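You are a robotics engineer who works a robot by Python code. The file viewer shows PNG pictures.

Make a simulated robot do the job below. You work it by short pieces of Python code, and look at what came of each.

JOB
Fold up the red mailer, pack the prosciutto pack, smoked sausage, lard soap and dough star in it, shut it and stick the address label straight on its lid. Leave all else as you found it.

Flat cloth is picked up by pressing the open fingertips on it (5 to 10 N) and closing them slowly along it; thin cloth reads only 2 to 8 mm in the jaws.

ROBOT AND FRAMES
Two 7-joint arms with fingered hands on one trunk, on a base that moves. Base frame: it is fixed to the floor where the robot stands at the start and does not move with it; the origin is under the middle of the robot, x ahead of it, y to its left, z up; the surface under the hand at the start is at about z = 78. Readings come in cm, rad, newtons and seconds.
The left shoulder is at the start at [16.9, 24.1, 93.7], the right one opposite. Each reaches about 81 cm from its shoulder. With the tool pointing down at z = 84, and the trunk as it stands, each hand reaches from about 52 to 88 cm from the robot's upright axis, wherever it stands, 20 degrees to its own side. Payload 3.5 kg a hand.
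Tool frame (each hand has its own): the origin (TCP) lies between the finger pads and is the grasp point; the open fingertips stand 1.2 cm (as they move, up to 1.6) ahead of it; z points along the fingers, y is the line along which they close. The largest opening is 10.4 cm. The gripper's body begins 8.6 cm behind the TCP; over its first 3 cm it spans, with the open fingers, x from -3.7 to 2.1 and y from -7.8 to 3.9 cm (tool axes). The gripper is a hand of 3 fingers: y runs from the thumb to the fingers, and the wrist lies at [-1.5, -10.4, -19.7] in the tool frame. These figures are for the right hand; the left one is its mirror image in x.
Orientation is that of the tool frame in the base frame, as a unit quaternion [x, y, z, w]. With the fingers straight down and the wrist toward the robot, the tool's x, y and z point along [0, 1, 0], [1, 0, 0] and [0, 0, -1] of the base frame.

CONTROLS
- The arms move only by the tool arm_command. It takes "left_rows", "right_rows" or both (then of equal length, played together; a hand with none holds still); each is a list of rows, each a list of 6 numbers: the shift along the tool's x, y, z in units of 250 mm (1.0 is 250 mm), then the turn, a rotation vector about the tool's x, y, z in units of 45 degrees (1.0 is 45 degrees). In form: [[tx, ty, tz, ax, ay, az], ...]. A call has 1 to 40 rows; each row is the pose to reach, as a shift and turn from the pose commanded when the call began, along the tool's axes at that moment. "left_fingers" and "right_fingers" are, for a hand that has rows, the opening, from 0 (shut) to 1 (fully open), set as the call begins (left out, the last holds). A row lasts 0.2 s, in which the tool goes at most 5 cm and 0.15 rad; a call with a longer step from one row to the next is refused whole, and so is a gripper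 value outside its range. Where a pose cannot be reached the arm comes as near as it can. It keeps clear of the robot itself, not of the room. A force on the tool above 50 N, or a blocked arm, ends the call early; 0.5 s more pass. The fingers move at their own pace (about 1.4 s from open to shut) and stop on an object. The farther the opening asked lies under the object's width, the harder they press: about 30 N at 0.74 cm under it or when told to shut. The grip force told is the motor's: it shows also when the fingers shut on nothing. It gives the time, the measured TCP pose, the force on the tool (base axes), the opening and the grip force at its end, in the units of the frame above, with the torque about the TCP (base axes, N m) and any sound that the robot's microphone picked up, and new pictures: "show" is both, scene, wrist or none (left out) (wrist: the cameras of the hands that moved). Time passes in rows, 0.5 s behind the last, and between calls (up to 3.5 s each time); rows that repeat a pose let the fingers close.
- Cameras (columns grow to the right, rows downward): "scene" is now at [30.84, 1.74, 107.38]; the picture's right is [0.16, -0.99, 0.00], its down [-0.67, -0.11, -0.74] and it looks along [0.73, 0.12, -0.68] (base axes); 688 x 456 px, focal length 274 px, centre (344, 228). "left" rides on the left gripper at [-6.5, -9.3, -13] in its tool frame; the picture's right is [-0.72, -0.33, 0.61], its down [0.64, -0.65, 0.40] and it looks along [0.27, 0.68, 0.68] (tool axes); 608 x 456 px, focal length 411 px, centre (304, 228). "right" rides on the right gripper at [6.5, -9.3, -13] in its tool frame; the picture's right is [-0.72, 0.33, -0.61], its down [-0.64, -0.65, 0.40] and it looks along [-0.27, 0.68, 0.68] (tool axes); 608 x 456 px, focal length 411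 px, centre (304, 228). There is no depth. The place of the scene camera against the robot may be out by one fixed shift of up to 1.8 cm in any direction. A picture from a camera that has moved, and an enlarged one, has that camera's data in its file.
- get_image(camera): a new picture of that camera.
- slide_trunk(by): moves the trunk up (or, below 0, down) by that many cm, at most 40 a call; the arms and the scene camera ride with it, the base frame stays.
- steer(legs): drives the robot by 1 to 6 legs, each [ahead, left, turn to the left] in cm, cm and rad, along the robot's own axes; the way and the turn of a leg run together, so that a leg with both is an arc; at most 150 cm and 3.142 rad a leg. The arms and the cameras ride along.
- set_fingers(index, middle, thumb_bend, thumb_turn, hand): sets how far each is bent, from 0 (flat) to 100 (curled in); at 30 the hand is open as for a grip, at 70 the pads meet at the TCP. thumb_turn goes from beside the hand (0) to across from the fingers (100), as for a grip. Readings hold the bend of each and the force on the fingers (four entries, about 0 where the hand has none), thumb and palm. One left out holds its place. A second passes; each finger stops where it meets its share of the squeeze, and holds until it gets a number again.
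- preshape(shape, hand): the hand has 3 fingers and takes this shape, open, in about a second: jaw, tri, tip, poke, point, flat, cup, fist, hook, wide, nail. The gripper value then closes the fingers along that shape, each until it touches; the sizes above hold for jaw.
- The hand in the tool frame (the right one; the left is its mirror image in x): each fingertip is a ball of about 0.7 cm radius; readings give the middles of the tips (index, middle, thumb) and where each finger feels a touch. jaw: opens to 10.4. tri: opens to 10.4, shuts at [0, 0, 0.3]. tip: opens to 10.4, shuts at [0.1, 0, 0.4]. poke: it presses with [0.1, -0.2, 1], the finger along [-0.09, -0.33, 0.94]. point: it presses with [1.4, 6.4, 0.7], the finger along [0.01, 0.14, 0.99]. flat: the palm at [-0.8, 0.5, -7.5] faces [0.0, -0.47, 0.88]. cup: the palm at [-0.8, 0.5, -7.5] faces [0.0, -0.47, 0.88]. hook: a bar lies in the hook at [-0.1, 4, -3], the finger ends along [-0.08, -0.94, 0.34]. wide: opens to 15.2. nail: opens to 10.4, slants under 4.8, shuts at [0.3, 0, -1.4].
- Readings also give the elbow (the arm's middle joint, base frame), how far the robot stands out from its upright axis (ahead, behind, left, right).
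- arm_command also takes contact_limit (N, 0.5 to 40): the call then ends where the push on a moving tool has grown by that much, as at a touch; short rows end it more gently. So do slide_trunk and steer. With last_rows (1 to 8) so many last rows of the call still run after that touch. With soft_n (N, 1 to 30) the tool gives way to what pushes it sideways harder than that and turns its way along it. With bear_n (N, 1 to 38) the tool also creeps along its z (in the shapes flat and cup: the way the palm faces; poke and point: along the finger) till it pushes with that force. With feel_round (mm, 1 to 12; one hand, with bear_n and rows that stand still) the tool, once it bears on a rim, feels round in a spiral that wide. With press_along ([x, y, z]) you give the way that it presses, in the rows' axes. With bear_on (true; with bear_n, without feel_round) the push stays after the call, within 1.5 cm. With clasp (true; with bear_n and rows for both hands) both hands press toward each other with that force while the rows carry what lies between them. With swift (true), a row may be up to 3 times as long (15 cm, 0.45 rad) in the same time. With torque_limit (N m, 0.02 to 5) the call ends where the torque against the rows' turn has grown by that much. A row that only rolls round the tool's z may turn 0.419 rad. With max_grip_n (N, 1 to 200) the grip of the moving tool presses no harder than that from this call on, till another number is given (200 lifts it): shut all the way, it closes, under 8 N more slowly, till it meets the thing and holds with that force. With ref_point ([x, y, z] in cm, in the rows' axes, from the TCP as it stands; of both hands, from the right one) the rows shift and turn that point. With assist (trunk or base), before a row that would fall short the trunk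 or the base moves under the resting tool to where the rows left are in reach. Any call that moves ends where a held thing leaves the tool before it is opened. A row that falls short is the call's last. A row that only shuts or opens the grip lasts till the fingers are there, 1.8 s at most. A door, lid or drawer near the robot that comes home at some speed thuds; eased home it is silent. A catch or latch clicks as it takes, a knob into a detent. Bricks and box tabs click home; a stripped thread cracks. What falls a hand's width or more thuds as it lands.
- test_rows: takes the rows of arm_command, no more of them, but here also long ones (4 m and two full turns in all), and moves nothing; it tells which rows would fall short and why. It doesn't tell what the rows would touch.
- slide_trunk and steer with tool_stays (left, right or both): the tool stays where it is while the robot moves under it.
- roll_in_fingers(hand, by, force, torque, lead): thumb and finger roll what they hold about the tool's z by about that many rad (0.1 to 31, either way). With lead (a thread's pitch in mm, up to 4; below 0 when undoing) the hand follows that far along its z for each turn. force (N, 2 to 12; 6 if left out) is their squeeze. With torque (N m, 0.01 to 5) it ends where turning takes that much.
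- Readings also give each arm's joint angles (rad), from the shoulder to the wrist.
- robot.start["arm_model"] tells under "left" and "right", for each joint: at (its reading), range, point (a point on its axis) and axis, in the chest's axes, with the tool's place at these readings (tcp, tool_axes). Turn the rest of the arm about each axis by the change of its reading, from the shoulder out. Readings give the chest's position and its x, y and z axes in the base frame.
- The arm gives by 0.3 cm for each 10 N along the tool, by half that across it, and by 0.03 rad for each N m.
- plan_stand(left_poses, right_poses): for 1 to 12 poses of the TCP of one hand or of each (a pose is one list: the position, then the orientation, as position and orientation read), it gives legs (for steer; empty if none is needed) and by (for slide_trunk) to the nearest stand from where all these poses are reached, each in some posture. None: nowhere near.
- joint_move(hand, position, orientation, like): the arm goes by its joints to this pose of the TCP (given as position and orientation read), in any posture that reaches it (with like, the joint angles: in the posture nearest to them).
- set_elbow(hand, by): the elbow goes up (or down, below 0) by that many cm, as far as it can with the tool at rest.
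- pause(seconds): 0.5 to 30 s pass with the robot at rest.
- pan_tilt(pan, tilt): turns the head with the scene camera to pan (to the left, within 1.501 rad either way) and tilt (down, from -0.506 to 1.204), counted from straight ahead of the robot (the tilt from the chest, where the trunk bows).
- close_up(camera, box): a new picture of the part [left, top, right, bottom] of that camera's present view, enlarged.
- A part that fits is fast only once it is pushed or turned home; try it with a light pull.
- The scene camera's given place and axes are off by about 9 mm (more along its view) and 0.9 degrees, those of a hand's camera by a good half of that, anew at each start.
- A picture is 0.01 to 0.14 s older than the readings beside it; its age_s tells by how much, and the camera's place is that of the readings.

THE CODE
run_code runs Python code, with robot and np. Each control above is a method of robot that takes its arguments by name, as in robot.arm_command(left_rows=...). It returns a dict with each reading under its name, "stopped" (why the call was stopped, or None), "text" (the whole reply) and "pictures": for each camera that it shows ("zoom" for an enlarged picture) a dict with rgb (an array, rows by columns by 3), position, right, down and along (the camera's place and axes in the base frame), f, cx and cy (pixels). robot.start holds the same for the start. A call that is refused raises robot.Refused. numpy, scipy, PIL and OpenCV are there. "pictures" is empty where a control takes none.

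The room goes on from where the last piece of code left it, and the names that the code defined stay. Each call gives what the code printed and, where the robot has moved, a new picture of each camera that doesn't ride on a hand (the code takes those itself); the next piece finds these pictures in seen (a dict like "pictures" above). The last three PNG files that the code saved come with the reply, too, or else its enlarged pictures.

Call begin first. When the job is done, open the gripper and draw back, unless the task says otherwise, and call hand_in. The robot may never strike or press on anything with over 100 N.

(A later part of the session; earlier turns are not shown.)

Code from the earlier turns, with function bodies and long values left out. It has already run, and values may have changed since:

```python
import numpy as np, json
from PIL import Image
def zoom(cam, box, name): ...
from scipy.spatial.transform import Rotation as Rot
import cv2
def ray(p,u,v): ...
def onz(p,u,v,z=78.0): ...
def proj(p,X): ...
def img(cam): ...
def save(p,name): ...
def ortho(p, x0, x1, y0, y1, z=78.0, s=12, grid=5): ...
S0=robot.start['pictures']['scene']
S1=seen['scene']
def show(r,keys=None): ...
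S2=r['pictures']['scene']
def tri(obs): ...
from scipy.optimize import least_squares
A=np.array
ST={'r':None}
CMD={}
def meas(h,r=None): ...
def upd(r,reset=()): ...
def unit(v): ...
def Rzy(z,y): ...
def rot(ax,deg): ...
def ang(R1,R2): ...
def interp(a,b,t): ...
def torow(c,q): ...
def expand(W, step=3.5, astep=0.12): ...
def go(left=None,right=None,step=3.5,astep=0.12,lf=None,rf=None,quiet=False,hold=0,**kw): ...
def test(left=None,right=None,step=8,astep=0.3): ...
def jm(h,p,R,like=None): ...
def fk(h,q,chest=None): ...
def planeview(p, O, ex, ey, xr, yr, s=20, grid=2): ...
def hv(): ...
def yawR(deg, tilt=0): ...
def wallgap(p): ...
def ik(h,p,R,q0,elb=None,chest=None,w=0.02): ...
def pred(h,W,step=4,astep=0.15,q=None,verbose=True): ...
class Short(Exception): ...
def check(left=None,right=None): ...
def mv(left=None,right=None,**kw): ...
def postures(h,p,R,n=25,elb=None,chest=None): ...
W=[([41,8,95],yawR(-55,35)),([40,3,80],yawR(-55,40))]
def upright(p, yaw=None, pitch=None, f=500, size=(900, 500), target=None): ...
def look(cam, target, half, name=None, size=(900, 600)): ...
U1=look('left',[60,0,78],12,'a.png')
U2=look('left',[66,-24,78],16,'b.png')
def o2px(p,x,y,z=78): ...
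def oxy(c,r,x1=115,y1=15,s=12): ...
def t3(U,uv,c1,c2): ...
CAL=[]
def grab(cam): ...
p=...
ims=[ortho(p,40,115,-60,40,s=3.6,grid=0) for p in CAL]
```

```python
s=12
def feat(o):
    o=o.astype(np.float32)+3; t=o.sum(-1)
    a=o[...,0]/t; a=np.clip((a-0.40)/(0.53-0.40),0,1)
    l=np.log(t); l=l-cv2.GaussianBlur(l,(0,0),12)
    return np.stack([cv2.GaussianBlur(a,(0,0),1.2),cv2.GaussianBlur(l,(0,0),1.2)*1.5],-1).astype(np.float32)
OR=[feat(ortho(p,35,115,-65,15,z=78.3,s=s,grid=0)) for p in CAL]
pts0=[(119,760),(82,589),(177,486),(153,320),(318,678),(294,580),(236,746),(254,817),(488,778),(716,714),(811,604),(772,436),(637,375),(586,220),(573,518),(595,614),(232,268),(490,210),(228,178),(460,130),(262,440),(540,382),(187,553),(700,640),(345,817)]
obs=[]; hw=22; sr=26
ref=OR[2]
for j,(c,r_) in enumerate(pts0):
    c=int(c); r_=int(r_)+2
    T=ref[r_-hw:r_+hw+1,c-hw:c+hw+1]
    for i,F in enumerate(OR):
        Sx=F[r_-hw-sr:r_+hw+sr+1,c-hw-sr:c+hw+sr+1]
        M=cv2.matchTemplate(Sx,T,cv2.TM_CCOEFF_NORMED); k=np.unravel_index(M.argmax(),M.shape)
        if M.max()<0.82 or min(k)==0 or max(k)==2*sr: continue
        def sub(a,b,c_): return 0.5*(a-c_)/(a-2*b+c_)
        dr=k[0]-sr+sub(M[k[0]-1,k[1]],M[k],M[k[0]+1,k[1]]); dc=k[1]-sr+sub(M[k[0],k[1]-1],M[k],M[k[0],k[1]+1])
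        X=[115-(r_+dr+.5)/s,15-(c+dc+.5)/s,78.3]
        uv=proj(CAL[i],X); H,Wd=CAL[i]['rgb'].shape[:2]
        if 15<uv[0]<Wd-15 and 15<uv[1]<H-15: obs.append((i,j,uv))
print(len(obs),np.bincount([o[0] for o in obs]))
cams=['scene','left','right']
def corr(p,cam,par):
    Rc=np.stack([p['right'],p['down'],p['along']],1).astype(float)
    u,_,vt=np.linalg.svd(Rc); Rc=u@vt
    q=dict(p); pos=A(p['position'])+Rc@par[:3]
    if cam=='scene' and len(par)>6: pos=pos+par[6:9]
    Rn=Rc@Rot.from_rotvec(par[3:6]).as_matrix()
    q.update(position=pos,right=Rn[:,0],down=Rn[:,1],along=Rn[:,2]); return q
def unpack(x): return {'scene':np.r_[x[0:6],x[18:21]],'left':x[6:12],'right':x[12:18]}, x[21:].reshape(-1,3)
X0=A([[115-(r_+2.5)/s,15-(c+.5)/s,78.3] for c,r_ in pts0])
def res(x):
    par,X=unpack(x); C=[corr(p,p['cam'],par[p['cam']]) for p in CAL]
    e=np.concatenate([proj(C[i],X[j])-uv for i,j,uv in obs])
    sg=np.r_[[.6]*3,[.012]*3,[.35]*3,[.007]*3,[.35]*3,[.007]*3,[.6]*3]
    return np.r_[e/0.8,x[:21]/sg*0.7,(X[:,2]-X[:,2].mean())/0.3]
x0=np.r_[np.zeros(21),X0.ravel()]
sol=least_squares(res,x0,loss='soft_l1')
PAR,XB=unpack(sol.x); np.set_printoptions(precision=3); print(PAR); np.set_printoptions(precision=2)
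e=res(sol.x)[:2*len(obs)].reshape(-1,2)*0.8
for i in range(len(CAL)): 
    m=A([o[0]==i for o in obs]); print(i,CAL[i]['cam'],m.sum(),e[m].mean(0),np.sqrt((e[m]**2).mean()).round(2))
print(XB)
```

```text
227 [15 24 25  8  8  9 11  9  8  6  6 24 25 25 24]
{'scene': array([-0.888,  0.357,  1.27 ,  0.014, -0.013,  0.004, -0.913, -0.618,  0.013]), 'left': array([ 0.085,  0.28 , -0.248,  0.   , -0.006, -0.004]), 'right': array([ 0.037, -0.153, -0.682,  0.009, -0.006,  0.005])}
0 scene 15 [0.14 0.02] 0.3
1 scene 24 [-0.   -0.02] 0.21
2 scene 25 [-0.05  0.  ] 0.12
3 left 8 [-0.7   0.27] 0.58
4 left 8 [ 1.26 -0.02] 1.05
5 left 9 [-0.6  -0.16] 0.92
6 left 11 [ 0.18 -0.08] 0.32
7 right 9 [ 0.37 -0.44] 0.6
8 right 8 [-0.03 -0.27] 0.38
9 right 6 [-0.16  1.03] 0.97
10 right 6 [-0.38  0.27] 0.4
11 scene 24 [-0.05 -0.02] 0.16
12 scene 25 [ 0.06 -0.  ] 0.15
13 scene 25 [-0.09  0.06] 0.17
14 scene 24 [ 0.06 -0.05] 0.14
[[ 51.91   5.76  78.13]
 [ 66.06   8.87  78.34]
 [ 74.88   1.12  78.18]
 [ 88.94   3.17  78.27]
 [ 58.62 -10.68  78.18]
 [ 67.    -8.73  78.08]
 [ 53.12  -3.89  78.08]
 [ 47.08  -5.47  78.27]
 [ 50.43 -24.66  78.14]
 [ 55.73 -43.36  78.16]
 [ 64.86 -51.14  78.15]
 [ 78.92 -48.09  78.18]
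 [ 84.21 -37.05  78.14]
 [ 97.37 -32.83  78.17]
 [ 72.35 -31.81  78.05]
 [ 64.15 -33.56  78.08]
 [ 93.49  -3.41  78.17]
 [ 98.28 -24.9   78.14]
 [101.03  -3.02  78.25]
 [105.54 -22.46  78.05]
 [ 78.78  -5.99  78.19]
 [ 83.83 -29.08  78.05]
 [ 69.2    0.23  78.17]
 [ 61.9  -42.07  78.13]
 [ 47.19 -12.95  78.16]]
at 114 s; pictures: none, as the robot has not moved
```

```python
def fix(p,cam):
    par=PAR[cam].copy()
    if cam=='scene':
        hd=ST['r']['robot x, y, heading'][2]-0.02; par[6:9]=rot([0,0,1],np.degrees(hd))@par[6:9]
    return corr(p,cam,par)
def img(cam): return fix(robot.get_image(camera=cam)['pictures'][cam],cam)
def cu(cam,box): return fix(robot.close_up(camera=cam,box=[int(b) for b in box])['pictures']['zoom'],cam)
def zoom(cam,box,name):
    p=cu(cam,box); save(p,name); return p
def look(cam,target,half,name=None,size=(900,600)):
    p=img(cam); d=np.linalg.norm(A(target)-A(p['position'])); c=proj(p,target)
    hp=p['f']*half/((A(target)-A(p['position']))@A(p['along']))*(1.0 if cam=='scene' else 1.1)
    H,Wd=p['rgb'].shape[:2]; asp=H/Wd if cam=='scene' else 0.9
    z=cu(cam,[max(0,c[0]-hp),max(0,c[1]-hp*asp),min(Wd,c[0]+hp),min(H,c[1]+hp*asp)])
    u=z if cam=='scene' else upright(z,f=size[0]/2*d/half,size=size,target=target)
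    if name: save(u,name)
    return u
ZB=78.15
BX={'o':A([65.9,-21.2,ZB]),'yaw':11.6}
def RB(): return rot([0,0,1],BX['yaw'])
def B(x,y,z=0): return BX['o']+RB()@A([x,y,z],float)
def toB(P): return (A(P,float)-BX['o'])@RB()
def topB(p,xr,yr,z=0,s=20,grid=2):
    # top view in the box frame; labels: columns = -Y (to the right), rows = -X (toward the robot)
    return planeview(p,B(0,0,z),-RB()[:,1],-RB()[:,0],(-yr[1],-yr[0]),(-xr[1],-xr[0]),s=s,grid=grid)
print(toB(XB))
p=look('scene',B(0,13),22); Image.fromarray(topB(p,(-18,18),(-2,32),s=26)).save('a.png')
p=look('scene',B(0,-13),22); Image.fromarray(topB(p,(-18,18),(-32,2),s=26)).save('b.png')
p=look('scene',B(22,0),24); Image.fromarray(topB(p,(6,42),(-22,22),s=22)).save('c.png')
```

```text
[[ -8.28  29.22  -0.02]
 [  6.21  29.42   0.19]
 [ 13.29  20.06   0.03]
 [ 27.47  19.24   0.12]
 [ -5.02  11.77   0.03]
 [  3.58  11.99  -0.07]
 [ -9.04  19.52  -0.07]
 [-15.27  19.2    0.12]
 [-15.85  -0.28  -0.01]
 [-14.42 -19.66   0.01]
 [ -7.04 -29.12   0.  ]
 [  7.35 -28.96   0.03]
 [ 14.75 -19.21  -0.01]
 [ 28.49 -17.72   0.02]
 [  4.18 -11.69  -0.1 ]
 [ -4.2  -11.76  -0.07]
 [ 30.6   11.88   0.02]
 [ 30.98 -10.13  -0.01]
 [ 38.07  10.75   0.1 ]
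 [ 38.58  -9.2   -0.1 ]
 [ 15.68  12.31   0.04]
 [ 15.98 -11.32  -0.1 ]
 [  7.54  20.33   0.02]
 [ -8.12 -19.64  -0.02]
 [-16.67  11.84   0.01]]
at 114 s; pictures: a.png, b.png, c.png
```

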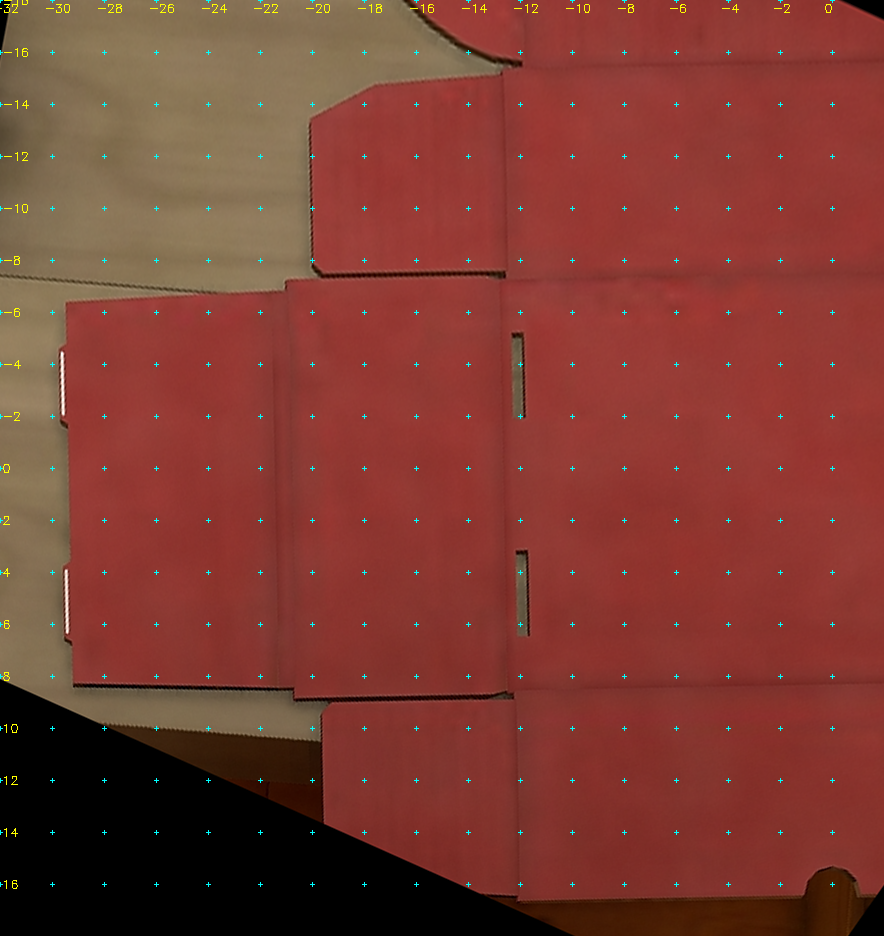

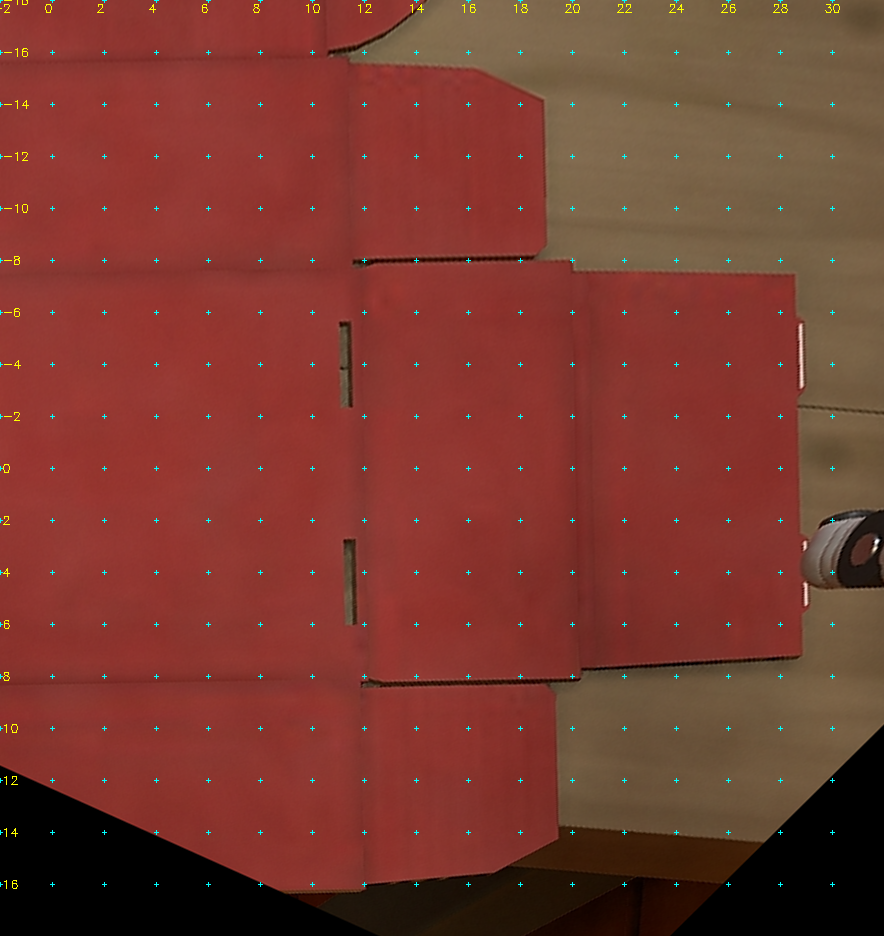

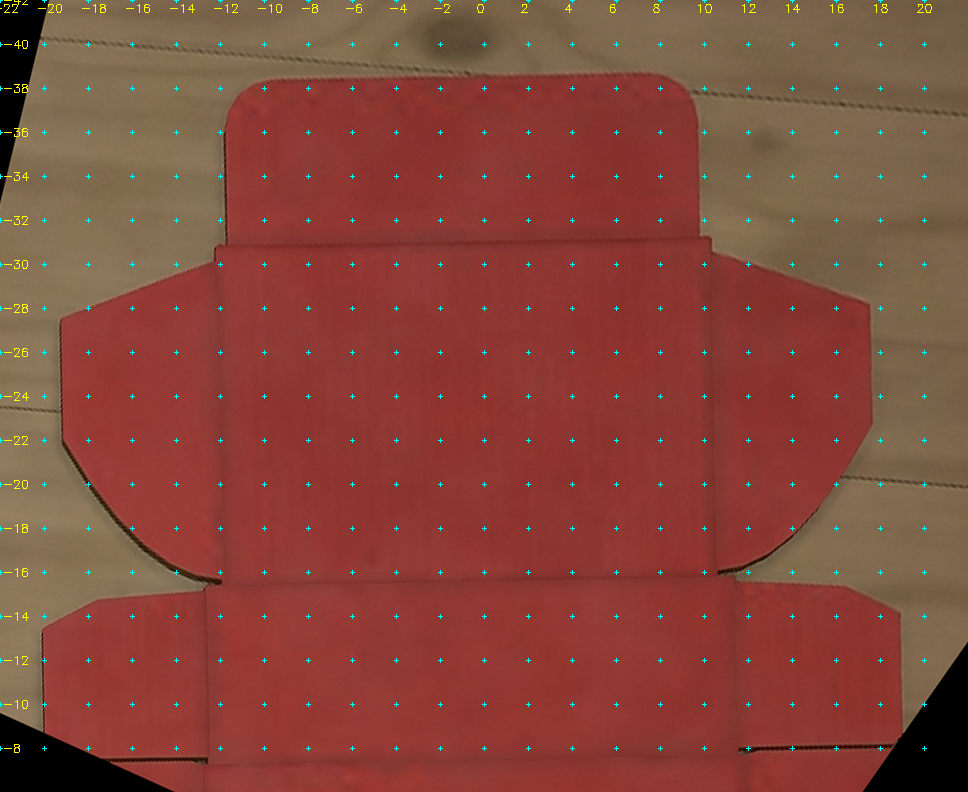

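```python
BX['o']=B(-0.4,0.33); BX['yaw']=12.7
def YB(deg,tilt=0): return yawR(deg+BX['yaw'],tilt)
def tips(h,r=None):
    r=r or ST['r']; p,R=meas(h,r); return A(r[h+'_fingertips'])@R.T+p
W=[(B(2,5,18),YB(-80,0)),(B(2,3,3),YB(-90,0))]
pred('left',W)
r=mv(left=W,lf=0.6)
print(toB(tips('left')))
r=go(left=(B(2,3,0.3),None),step=0.25,contact_limit=2.0)
print(toB(tips('left')),r['left_joint angles'])
```

```text
left err 8.81 0.289 wall 52.8 q [ 1.17 -0.39 -1.57  0.24  1.85 -0.46 -1.06] elb [ 31.21  11.82 113.72] wrist [ 53.    -1.68 102.5 ]
Traceback (most recent call last):
  File "code24", line 8, in <module>
    r=mv(left=W,lf=0.6)
  File "code15", line 19, in mv
    if not ok: raise Short(t)
               ^^^^^^^^^^^^^^
Short: left hand would fall short: row 9, 10, 11, 12, 13, 14 (row 9: the arm is stretched; short by 2.2 cm and 0.035 rad; the last pose is in reach with the trunk moved by -35.0 cm; with assist the robot looks for a place from which the rows are in reach)
left fingertips at the last pose, as now bent (base frame): [[67.2, -23.7, 81.0], [68.9, -23.5, 80.9], [65.3, -12.2, 81.0]]
at 114 s; pictures: scene
```

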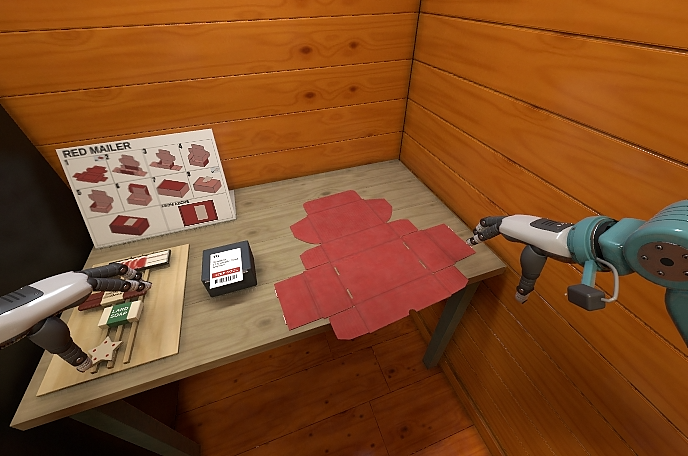

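```python
r=mv(right=([44,-14,104],yawR(25,10)))
r=robot.steer(legs=[[14,-4,-0.18]]); upd(r,['left','right']); show(r); print(r['robot x, y, heading'],r['stands out'],r['chest position'])
print(wallgap(r['right_elbow']))
```

```text
Traceback (most recent call last):
  File "code25", line 2, in <module>
    r=mv(right=([44,-14,104],yawR(25,10)))
  File "code15", line 19, in mv
    if not ok: raise Short(t)
               ^^^^^^^^^^^^^^
Short: right hand would fall short: row 2 (row 2: joint 4 at its end (1 is at the shoulder); short by 2.3 cm and 0.035 rad; another posture of the arm reaches the last pose; with assist the robot looks for a place from which the rows are in reach)
right fingertips at the last pose, as now bent (base frame): [[48.9, -11.1, 104.7], [49.8, -12.5, 104.6], [38.8, -16.5, 102.8]]
at 114 s; pictures: scene
```

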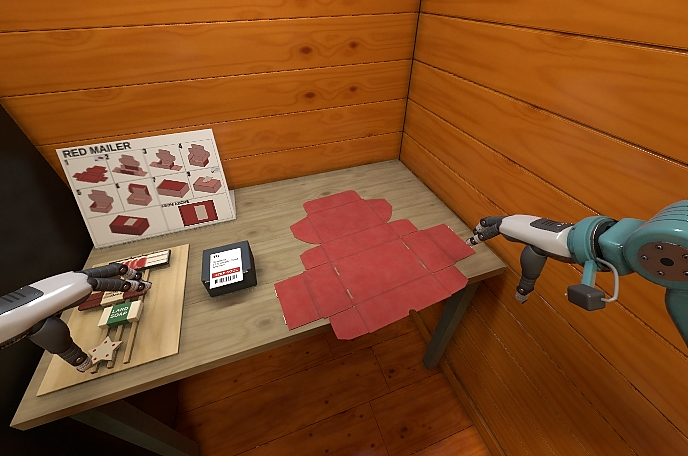

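```python
r=mv(right=[([46,-28,99],yawR(15,10)),([45,-10,98],yawR(30,10))])
r=robot.steer(legs=[[14,-4,-0.18]]); upd(r,['left','right']); show(r); print(r['robot x, y, heading'],r['stands out'],r['chest position'])
print(wallgap(r['right_elbow']))
```

```text
L p=[ 44.81  27.84 102.81] F=[ 0.   1.1 -0.1] w=10.36 ff=[0.1 0.  0.1 0.  0.  0. ] elb=[ 10.48  47.29 105.55]
R p=[45.01 -9.88 98.  ] F=[ 0.9 -0.1  0.9] w=9.82 ff=[0.  0.1 0.1 0.1 0.  0.1] elb=[ 17.2  -33.39  99.27]
right joints allow a turn about the tool's z of: [1.222, -4.014]
stops so far: 1
L p=[ 62.72  14.82 102.93] F=[0.  0.  0.6] w=10.36 ff=[0.1 0.1 0.  0.1 0.  0. ] elb=[ 32.58  40.09 105.77]
R p=[ 55.96 -22.38  98.09] F=[-0.4  0.6 -0.5] w=9.82 ff=[0.  0.  0.  0.  0.1 0. ] elb=[ 24.38 -40.49  99.38]
stops so far: 1
[16.52, -4.28, -0.15] [50.0, 24.0, 53.6, 41.9] [19.38, -4.38, 126.62]
22.63187827351885
at 118 s; pictures: scene
```

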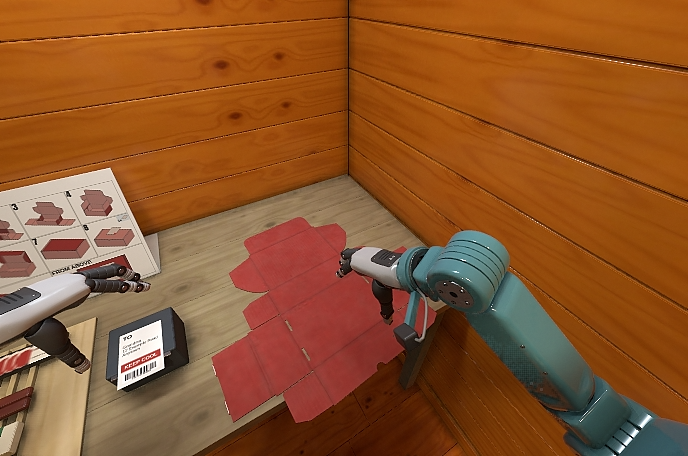

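```python
def at(P,R,loc): return (A(P,float)-R@A(loc,float),R)
upd(robot.pan_tilt(pan=-0.2,tilt=0.95))
r=upd(robot.preshape(shape='flat',hand='right')); print(r['right_fingertips'])
FT=A([0,9.7,-1.7])
W=[at(B(-20,-4,14),YB(15,20),FT),at(B(-21,-4,-2.5),YB(10,30),FT)]
pred('right',W)
r=mv(right=W); print(toB(tips('right')),r['right_joint angles'])
W=[(B(2,5,18),YB(-75,0)),(B(2,3,3),YB(-85,0))]
pred('left',W)
r=mv(left=W,lf=0.6)
print(toB(tips('left')))
r=go(left=(B(2,3,0.3),None),step=0.25,contact_limit=2.0)
print(toB(tips('left')),r['left_joint angles'])
```

```text
[[1.11, 9.24, -1.83], [-1.06, 10.49, -1.78], [4.79, 5.22, -4.5]]
right err 0.00 0.000 wall 14.4 q [-0.34  0.77 -0.65  1.46  0.53  0.49 -0.08] elb [  7.67 -46.76 104.53] wrist [ 22.01 -41.07  81.19]
L p=[ 62.81  14.81 102.86] F=[ 0.7 -0.1  0.6] w=10.36 ff=[0.  0.1 0.1 0.  0.  0. ] elb=[ 32.31  40.21 105.78]
R p=[ 39.07 -32.24  69.2 ] F=[-0.2  0.1 -0.4] w=0.0 ff=[0.1 0.  0.  0.1 0.1 0.1] elb=[  7.83 -46.81 104.56]
right joints allow a turn about the tool's z of: [1.047, -4.189]
stops so far: 1
[[-21.59  -2.91  -2.4 ]
 [-19.95  -4.88  -1.9 ]
 [-26.43  -0.8   -2.06]] [-0.321, 0.768, -0.674, 1.45, 0.548, 0.504, -0.089]
left err 0.00 0.000 wall 47.3 q [ 0.8  -0.05 -0.82  0.95  0.79 -0.94 -0.55] elb [ 45.33  12.32 104.91] wrist [ 64.99  -7.18 100.87]
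L p=[ 66.76 -17.61  81.11] F=[ 0.1 -0.1 -0.4] w=6.24 ff=[0.  0.  0.  0.1 0.1 0. ] elb=[ 46.2   12.87 105.61]
R p=[ 39.07 -32.29  69.18] F=[ 0.3 -0.1 -0.1] w=0.0 ff=[0.  0.  0.1 0.1 0.  0. ] elb=[  7.83 -46.81 104.56]
left joints allow a turn about the tool's z of: [0.349, -1.047]
stops so far: 1
[[ 1.81 -0.77  2.59]
 [ 3.4  -0.68  2.5 ]
 [ 1.73  6.81  2.59]]
STOPPED: stopped in row 8 (left hand): the force on the tool changed by as much as was asked; the commanded pose now lies on the row's line, as far along as the tool got
L p=[ 66.8  -17.71  79.51] F=[0.1 0.  1.3] w=6.22 ff=[0.1 0.9 0.  0.  0.  0.1] elb=[ 46.51  12.51 105.76]
R p=[ 39.08 -32.29  69.18] F=[ 0.1 -0.2 -0.9] w=0.0 ff=[0.  0.  0.1 0.1 0.  0. ] elb=[  7.83 -46.81 104.56]
left joints allow a turn about the tool's z of: [0.349, -1.047]
stops so far: 1
stopped in row 8 (left hand): the force on the tool changed by as much as was asked; the commanded pose now lies on the row's line, as far along as the tool got
[[ 1.84 -0.87  0.99]
 [ 3.43 -0.78  0.9 ]
 [ 1.73  6.71  0.99]] [0.848, -0.037, -0.967, 0.867, 0.908, -0.833, -0.532]
at 129 s; pictures: scene
```

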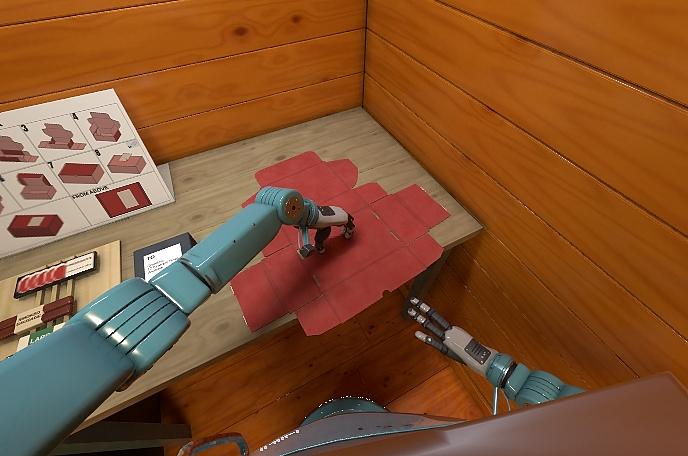

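```python
ZB=78.3; BX['o'][2]=ZB; PAR['scene'][8]+=0.15
def hold(h,n=6):
    r=robot.arm_command(**{h+'_rows':[[0]*6]*5},bear_n=n,bear_on=True); upd(r,[h]); show(r); return r
r=hold('left',6); print(toB(tips('left')))
FT=A([0,9.9,-1.8])
def fw(th,r=6.3,y=-4,off=1.05):
    t=np.radians(th); return B(-7.9-r*np.cos(t)-off*np.sin(t),y,r*np.sin(t)-off*np.cos(t))
def fwp(th,**k):
    tl=np.interp(th,[0,60,90,130],[30,25,15,-5]); return at(fw(th,**k),YB(5,tl),FT)
r=mv(right=[at(B(-14.4,-4,-2.5),YB(5,30),FT)],step=1.5,quiet=True)
for th in [10,25,45]:
    r=mv(right=[fwp(t) for t in np.arange(th-10,th+1,5)],step=1.0,quiet=True,hold=4); print(th,r['right_force'],r['right_finger forces'],r['left_force'])
p=look('scene',B(-5,0,3),26,'a.png')
```

```text
L p=[ 66.78 -17.7   79.47] F=[-0.6  0.8  5.5] w=6.27 ff=[0.1 4.5 0.  0.1 1.4 0.1] elb=[ 46.51  12.51 105.76]
R p=[ 39.06 -32.29  69.19] F=[ 0.3 -0.2 -0.1] w=0.0 ff=[0.1 0.  0.  0.  0.  0.1] elb=[  7.83 -46.81 104.56]
left joints allow a turn about the tool's z of: [0.349, -1.047]
stops so far: 1
[[ 1.82 -0.86  0.81]
 [ 3.41 -0.77  0.72]
 [ 1.62  6.85  0.86]]
10 [0.6, 0.5, -2.3] [0.0, 2.5, 0.0, 0.0, 0.1, 0.0] [-0.8, 0.6, 7.4]
25 [-1.0, -0.2, -1.5] [0.1, 3.0, 0.0, 0.1, 0.0, 0.1] [0.5, -0.2, 7.5]
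45 [-3.3, -1.4, -1.7] [0.0, 3.8, 0.0, 0.0, 0.1, 0.1] [2.1, -1.4, 6.8]
at 138 s; pictures: scene, a.png
```

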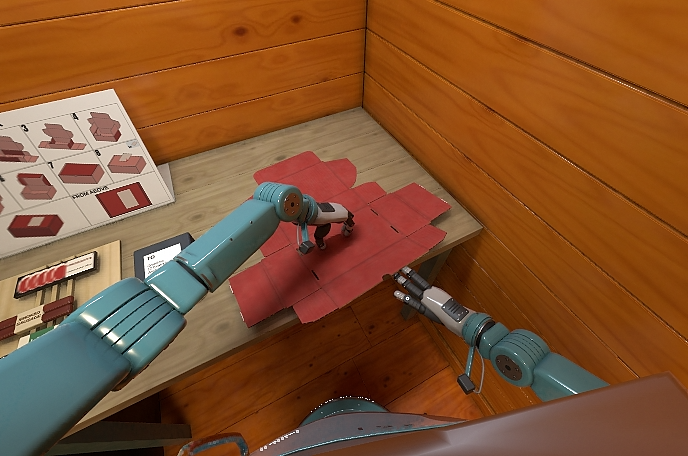

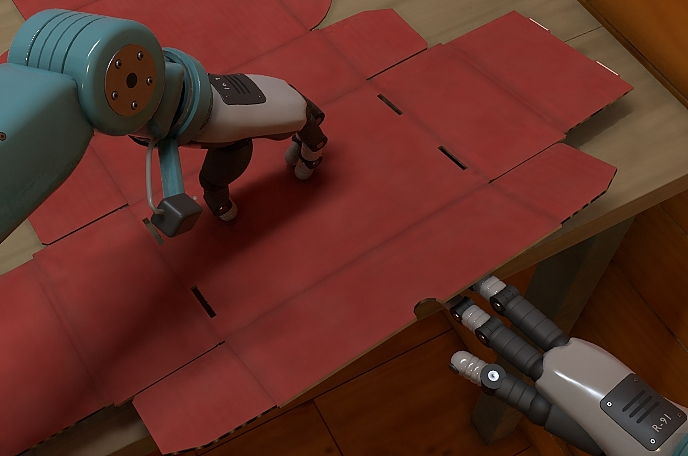

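```python
ANG=dict(F=45,B=0,FL=0,FR=0,BL=0,BR=0,L1=0,L2=0,L3=0,R1=0,R2=0,R3=0,LID=0,T=0,DL=0,DR=0)
def panels(a):
    def H(p,ax,deg):
        T=np.eye(4); R=rot(ax,deg); T[:3,:3]=R; T[:3,3]=A(p,float)-R@A(p,float); return T
    P={}; I=np.eye(4)
    def add(n,T,pts): P[n]=(np.c_[A(pts,float),np.zeros(len(pts)),np.ones(len(pts))]@T.T)[:,:3]
    add('base',I,[(-7.9,-12.35),(-7.9,12.35),(7.9,12.35),(7.9,-12.35)])
    TF=H([-7.9,0,0],[0,1,0],a['F']); add('F',TF,[(-7.9,-12.05),(-16.1,-12.05),(-16.1,12.05),(-7.9,12.05)])
    TB=H([7.9,0,0],[0,-1,0],a['B']); add('B',TB,[(7.9,-12.05),(16.1,-12.05),(16.1,12.05),(7.9,12.05)])
    TL=TB@H([16.1,0,0],[0,-1,0],a['LID']); add('LID',TL,[(16.1,-11.2),(31.4,-11.2),(31.4,11.2),(16.1,11.2)])
    TT=TL@H([31.4,0,0],[0,-1,0],a['T']); add('T',TT,[(31.4,-10.7),(37,-10.7),(38.4,-10.1),(38.9,-8.7),(38.9,8.7),(38.4,10.1),(37,10.7),(31.4,10.7)])
    for s,n in [(1,'L'),(-1,'R')]:
        for sx,Tw,m in [(-1,TF,'F'),(1,TB,'B')]:
            add(m+n,Tw@H([0,12.05*s,0],[s,0,0],a[m+n]),[(sx*x,s*y) for x,y in [(8.2,12.05),(8.2,19.1),(8.6,19.5),(14.2,19.5),(15.5,17),(15.8,12.05)]])
            if m=='F': add('slot'+n+'1',I,[(sx*2.6,s*11.4),(sx*5.8,s*11.4),(sx*5.8,s*11.9),(sx*2.6,s*11.9)])
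            else: add('slot'+n+'2',I,[(sx*2.6,s*11.4),(sx*5.8,s*11.4),(sx*5.8,s*11.9),(sx*2.6,s*11.9)])
        T1=H([0,12.35*s,0],[s,0,0],a[n+'1']); add(n+'1',T1,[(-8,12.35*s),(-8,20.5*s),(8,20.5*s),(8,12.35*s)])
        T2=T1@H([0,20.5*s,0],[s,0,0],a[n+'2'])
        T3=T2@H([0,21.15*s,0],[s,0,0],a[n+'3']); add(n+'3',T3,[(-7.6,21.15*s),(-7.35,29.1*s),(7.35,29.1*s),(7.6,21.15*s)])
        add('D'+n,TL@H([0,11.1*s,0],[s,0,0],a['D'+n]),[(x,s*y) for x,y in [(16.3,11.1),(16.8,13),(19,15.9),(22.8,18.4),(28.3,18.4),(30.7,11.1)]])
    return P
def toW(P): return A(P)@RB().T+BX['o']
def over(p,name=None,only=None,sc=1.5,**kw):
    a=dict(ANG); a.update(kw); o=cv2.resize(p['rgb'],None,fx=sc,fy=sc,interpolation=cv2.INTER_CUBIC)
    for n,pts in panels(a).items():
        if only and n not in only: continue
        Wp=toW(pts)
        if ((Wp-p['position'])@p['along']).min()<1: continue
        uv=proj(p,Wp)*sc-0.5
        cv2.polylines(o,[np.round(uv*16).astype(np.int32)],True,(0,255,255),1,cv2.LINE_AA,4)
    if name: Image.fromarray(o).save(name)
    return o
p=look('scene',B(-3,0,3),28); over(p,'a.png',F=45)
pl=img('left'); over(pl,'b.png',F=45)
pr=img('right'); over(pr,'c.png',F=45)
print(toB(tips('left')),toB(tips('right')))
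```

```text
[[ 1.72 -0.69  1.93]
 [ 3.39 -0.75  1.95]
 [ 1.77  6.47  1.93]] [[-13.67  -2.92   3.6 ]
 [-12.37  -4.93   4.14]
 [-18.45  -0.31   4.29]]
at 138 s; pictures: a.png, b.png, c.png
```

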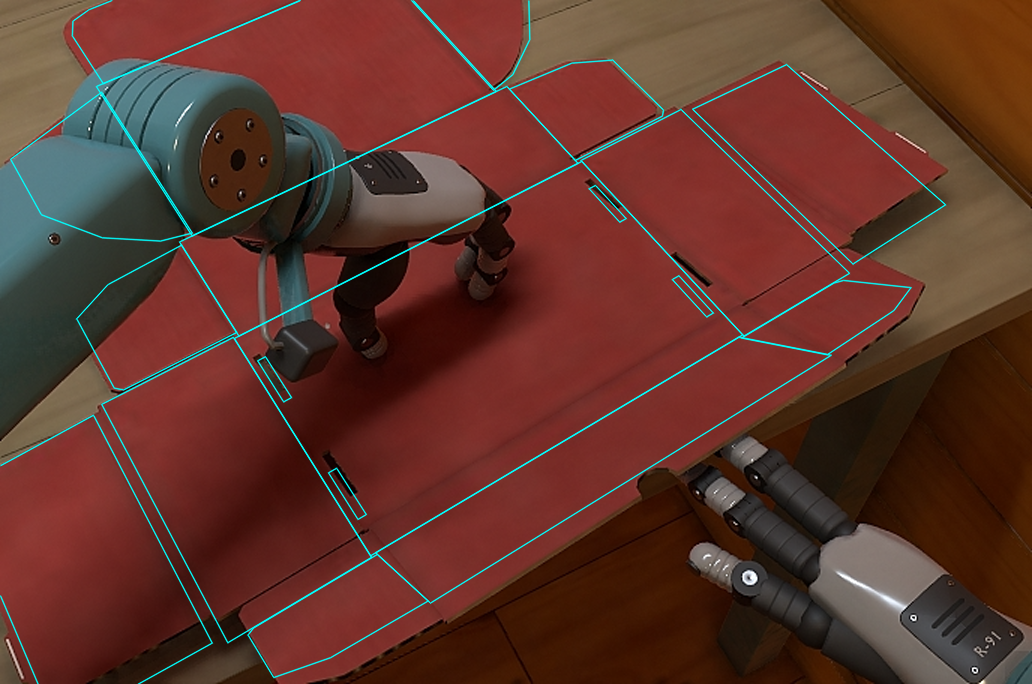

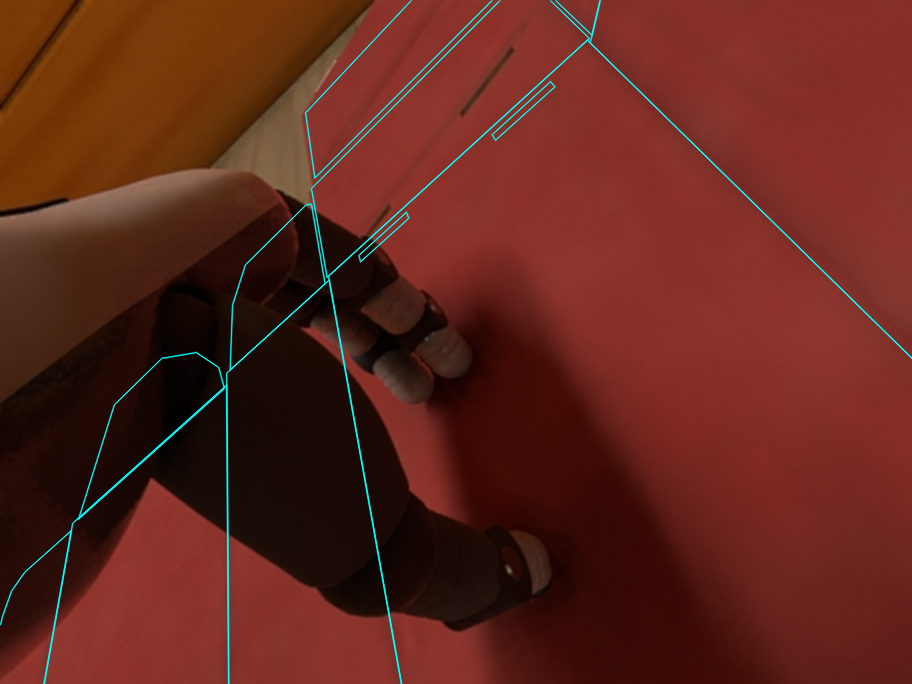

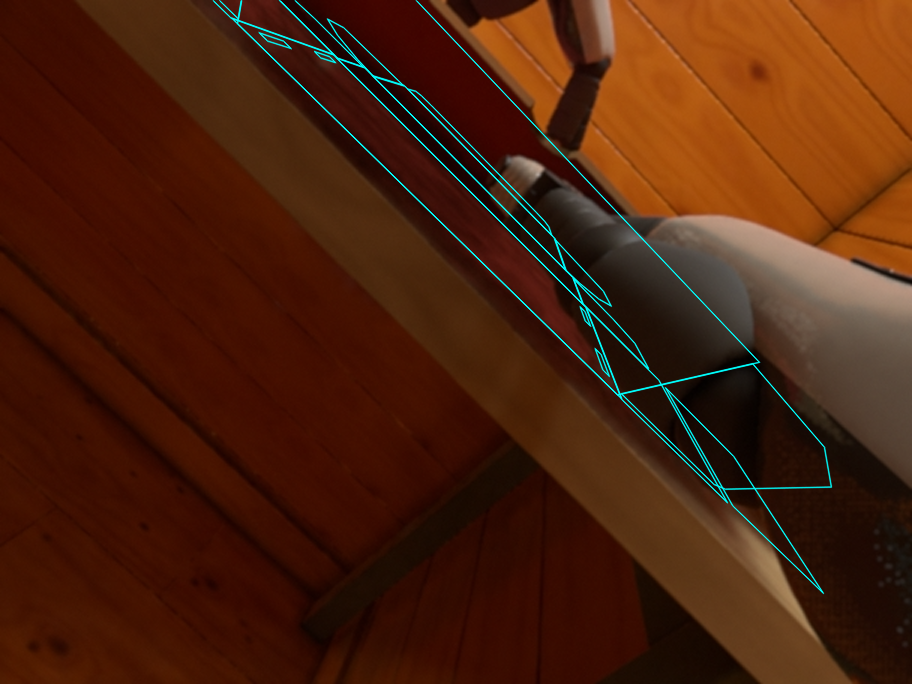

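```python
r=mv(right=[fwp(t) for t in [35,25,15,5]]+[at(B(-15,-4,-2.5),YB(5,30),FT)],step=1.0,hold=3)
print(toB(tips('left')))
r=mv(left=(CMD['left'][0]+[0,0,2.5],None))
p=look('scene',B(0,0,3),30); over(p,'a.png',F=10)
```

```text
STOPPED: stopped in row 8 (left hand): the held thing left the tool; the commanded pose is now the measured one
L p=[ 66.71 -17.54  79.99] F=[0.3 0.8 0.9] w=6.14 ff=[1.5 0.  0.  0.1 0.1 0.1] elb=[ 46.58  12.66 105.79]
R p=[ 44.99 -30.3   72.29] F=[ 0.4 -0.3 -1.9] w=0.0 ff=[0.  0.8 0.  0.  0.  0.1] elb=[  7.26 -43.94 102.62]
right joints allow a turn about the tool's z of: [0.698, -4.538]
stops so far: 1
stopped in row 8 (left hand): the held thing left the tool; the commanded pose is now the measured one
[[ 1.79 -0.69  1.29]
 [ 3.39 -0.64  1.33]
 [ 1.59  6.86  1.4 ]]
L p=[ 66.63 -17.57  82.35] F=[ 0.8 -0.4  0.3] w=6.24 ff=[0.  0.  0.1 0.  0.1 0. ] elb=[ 46.31  13.7  105.71]
R p=[ 44.98 -30.29  72.3 ] F=[0.2 0.4 0.1] w=0.0 ff=[0.1 0.6 0.  0.1 0.1 0.1] elb=[  7.26 -43.94 102.62]
left joints allow a turn about the tool's z of: [0.524, -1.222]
stops so far: 1
at 140 s; pictures: scene, a.png
```

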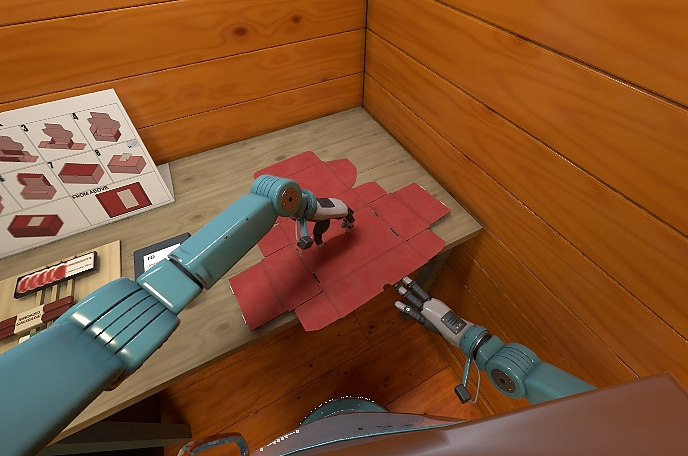

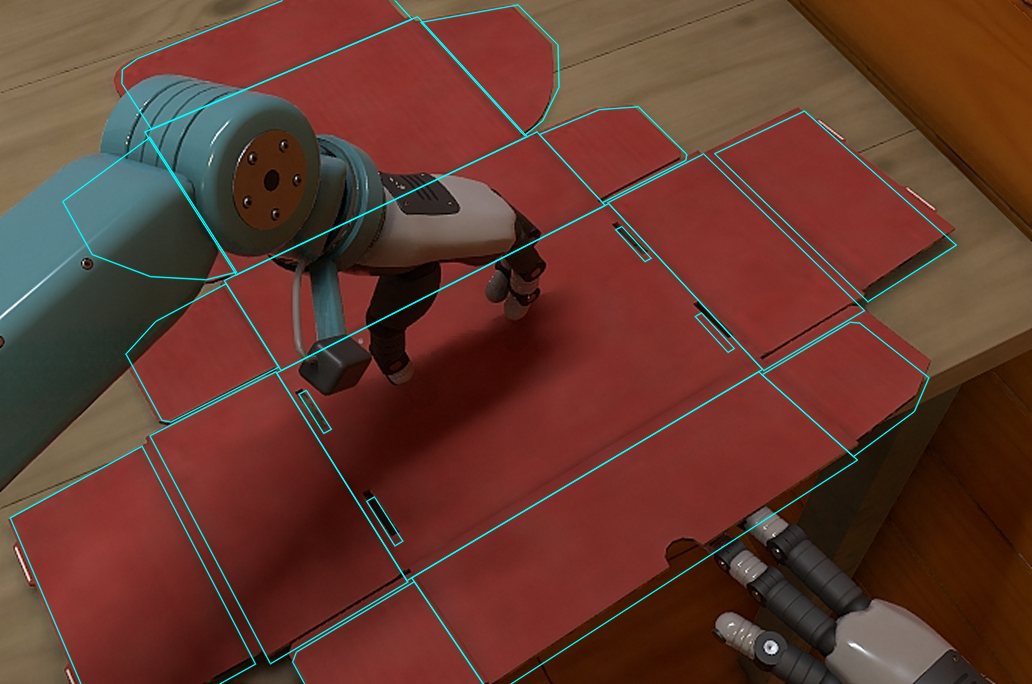

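```python
r=mv(right=[at(B(-15,-4,-2.5),YB(5,30),FT)],step=1.0,hold=2)
p=look('scene',B(0,0,3),30); over(p,'a.png',F=0)
```

```text
L p=[ 66.61 -17.55  82.32] F=[-0.4  0.5  1.4] w=6.23 ff=[0.1 0.  0.  0.  0.  0. ] elb=[ 46.31  13.7  105.71]
R p=[ 44.55 -30.52  69.22] F=[-0.1  0.  -0.7] w=0.0 ff=[0.1 0.  0.1 0.  0.1 0. ] elb=[  9.   -43.67 101.59]
right joints allow a turn about the tool's z of: [0.873, -4.538]
stops so far: 1
at 142 s; pictures: scene, a.png
```

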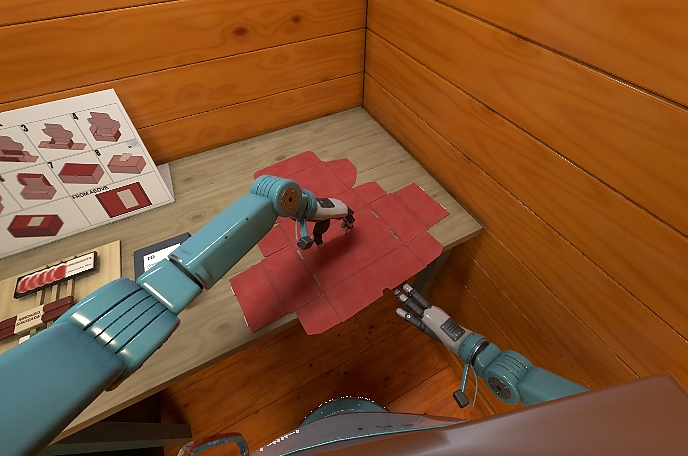

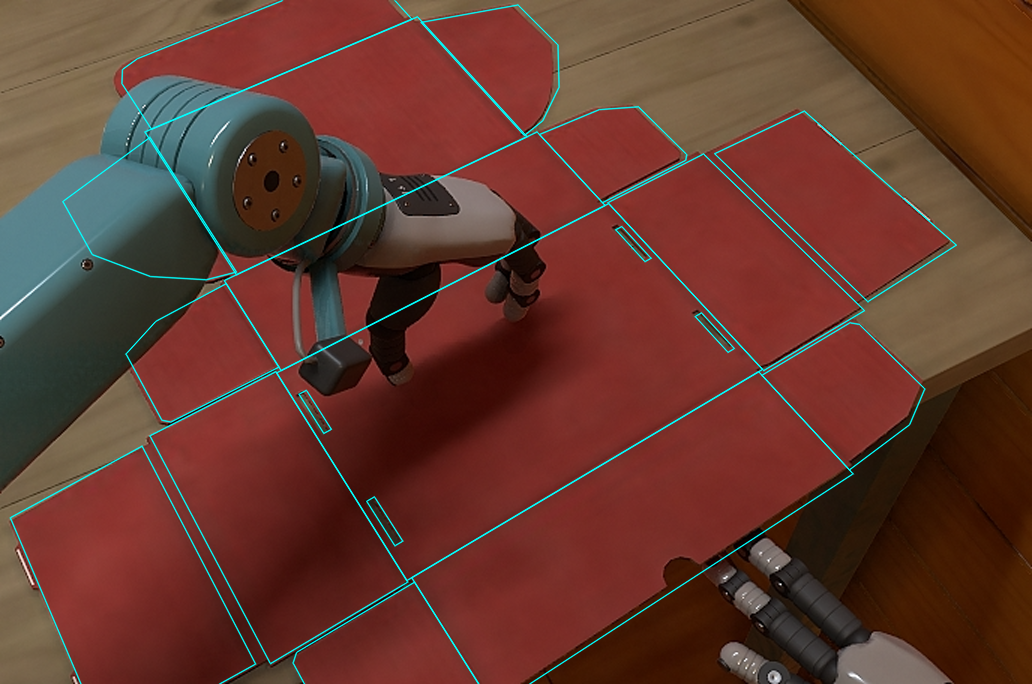

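```python
BX['o']=B(0.1,0.2)
r=mv(left=(B(0.5,3,1.4),None),quiet=True,step=1)
r=hold('left',18); print(toB(tips('left')))
r=mv(right=[at(B(-14.4,-4,-2.5),YB(5,30),FT)],step=1.5,quiet=True)
prev=0
for th in [15,30,45,60,75,90]:
    r=mv(right=[fwp(t) for t in np.arange(prev,th+1,5)],step=1.0,quiet=True,hold=4); prev=th; print(th,r['right_force'],r['right_finger forces'],r['left_force'],toB(tips('left'))[:,2])
p=look('scene',B(-3,0,3),28); over(p,'a.png',F=90)
```

```text
L p=[ 65.55 -17.85  79.55] F=[-0.4  4.7 18.9] w=6.51 ff=[ 6.1  2.6  0.   0.1 10.3  0. ] elb=[ 45.48  13.05 105.08]
R p=[ 44.45 -30.37  69.41] F=[0.7 0.4 0.6] w=0.0 ff=[0.  0.2 0.  0.  0.  0.1] elb=[  9.   -43.67 101.59]
left joints allow a turn about the tool's z of: [0.349, -1.047]
stops so far: 1
[[ 0.41 -0.89  0.85]
 [ 2.14 -0.98  0.9 ]
 [ 0.35  6.93  0.91]]
15 [-0.2, 0.3, -3.9] [0.1, 3.9, 0.0, 0.0, 0.0, 0.0] [0.0, 1.3, 18.2] [0.67 0.76 0.79]
30 [-1.4, -0.6, -6.3] [0.0, 6.0, 0.1, 0.0, 0.0, 0.0] [-0.3, 0.5, 18.4] [0.71 0.72 0.76]
45 [-3.9, -0.7, -1.3] [0.0, 4.2, 0.0, 0.0, 0.1, 0.0] [2.0, -1.3, 18.6] [0.76 0.77 0.75]
60 [-3.5, 0.1, -3.1] [0.1, 4.1, 0.0, 0.1, 0.0, 0.0] [1.6, -2.0, 18.5] [0.76 0.81 0.84]
75 [-2.1, -0.5, -2.2] [0.0, 4.0, 0.1, 0.0, 0.0, 0.0] [2.1, -1.2, 17.8] [0.73 0.69 0.83]
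90 [-2.3, -0.4, 2.0] [0.0, 3.6, 0.0, 0.0, 0.1, 0.0] [1.8, -1.6, 19.0] [0.75 0.72 0.83]
at 159 s; pictures: scene, a.png
```

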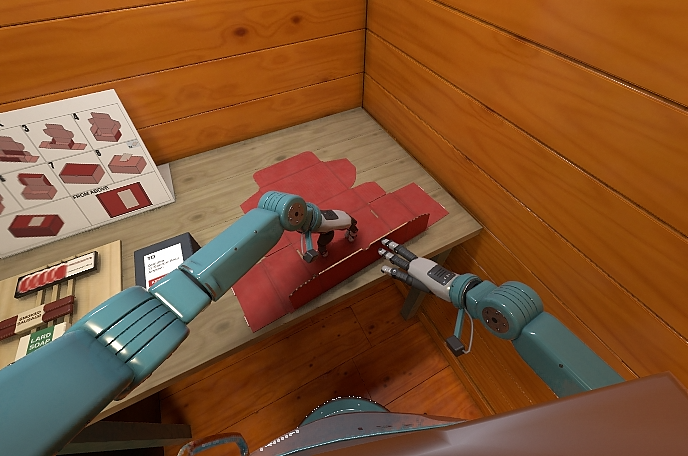

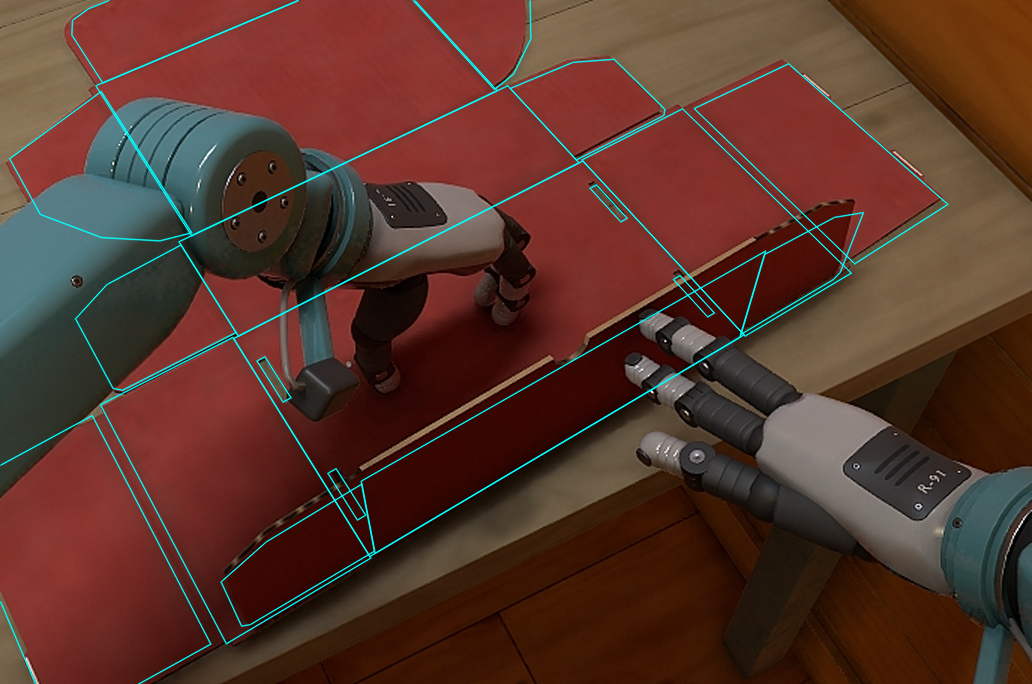

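```python
from scipy.ndimage import map_coordinates, gaussian_filter
def edgescore(p,L,polys,skipfirst=True):
    tot=0;n=0
    for pts in polys:
        uv=proj(p,toW(pts))-0.5
        for i in range(len(uv)-1):
            a,b=uv[i],uv[i+1]; ln=np.linalg.norm(b-a); m=max(2,int(np.linalg.norm(pts[i+1]-pts[i])*3))
            t=(np.arange(m)+.5)/m; q=a+t[:,None]*(b-a); nr=A([b[1]-a[1],a[0]-b[0]])/max(ln,1e-6)
            d=0
            for c in range(3):
                d=d+(map_coordinates(L[c],(q+nr*1.5).T[::-1],order=1,mode='nearest')-map_coordinates(L[c],(q-nr*1.5).T[::-1],order=1,mode='nearest'))**2
            tot+=np.minimum(np.sqrt(d),0.5).sum(); n+=m
    return tot/n
def Limg(p): return [gaussian_filter(np.log(p['rgb'][...,c].astype(float)+12),1.0) for c in range(3)]
def fitang(p,key,lo,hi,names=None,**kw):
    L=Limg(p); a=dict(ANG); a.update(kw); sc=[]; vs=np.arange(lo,hi,0.5)
    for v in vs:
        a[key]=v; P=panels(a); sc.append(edgescore(p,L,[P[n] for n in (names or [key])]))
    sc=A(sc); return vs[sc.argmax()],round(sc.max(),2)
print(fitang(p,'F',70,120))
r=mv(right=[fwp(t) for t in [80,70,60,50]]+[at(fw(50,off=3),YB(5,25),FT)],step=1.0,hold=3)
p=look('scene',B(-3,0,3),28); a,sc=fitang(p,'F',20,100); print(a,sc); over(p,'a.png',F=a)
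robot.pause(seconds=15)
p=look('scene',B(-3,0,3),28); a,sc=fitang(p,'F',20,100); print(a,sc)
```

```text
(np.float64(95.5), np.float64(0.32))
L p=[ 65.57 -18.11  79.4 ] F=[ 0.5 -2.2 18.2] w=6.27 ff=[ 0.   7.1  0.   0.1 11.3  0. ] elb=[ 45.71  12.97 105.38]
R p=[ 44.65 -30.41  75.31] F=[0.4 0.  0.1] w=0.0 ff=[0.1 0.  0.  0.1 0.  0. ] elb=[  5.06 -43.26 103.22]
right joints allow a turn about the tool's z of: [0.524, -4.712]
stops so far: 1
62.5 0.38
62.5 0.38
at 176 s; pictures: scene, a.png
```

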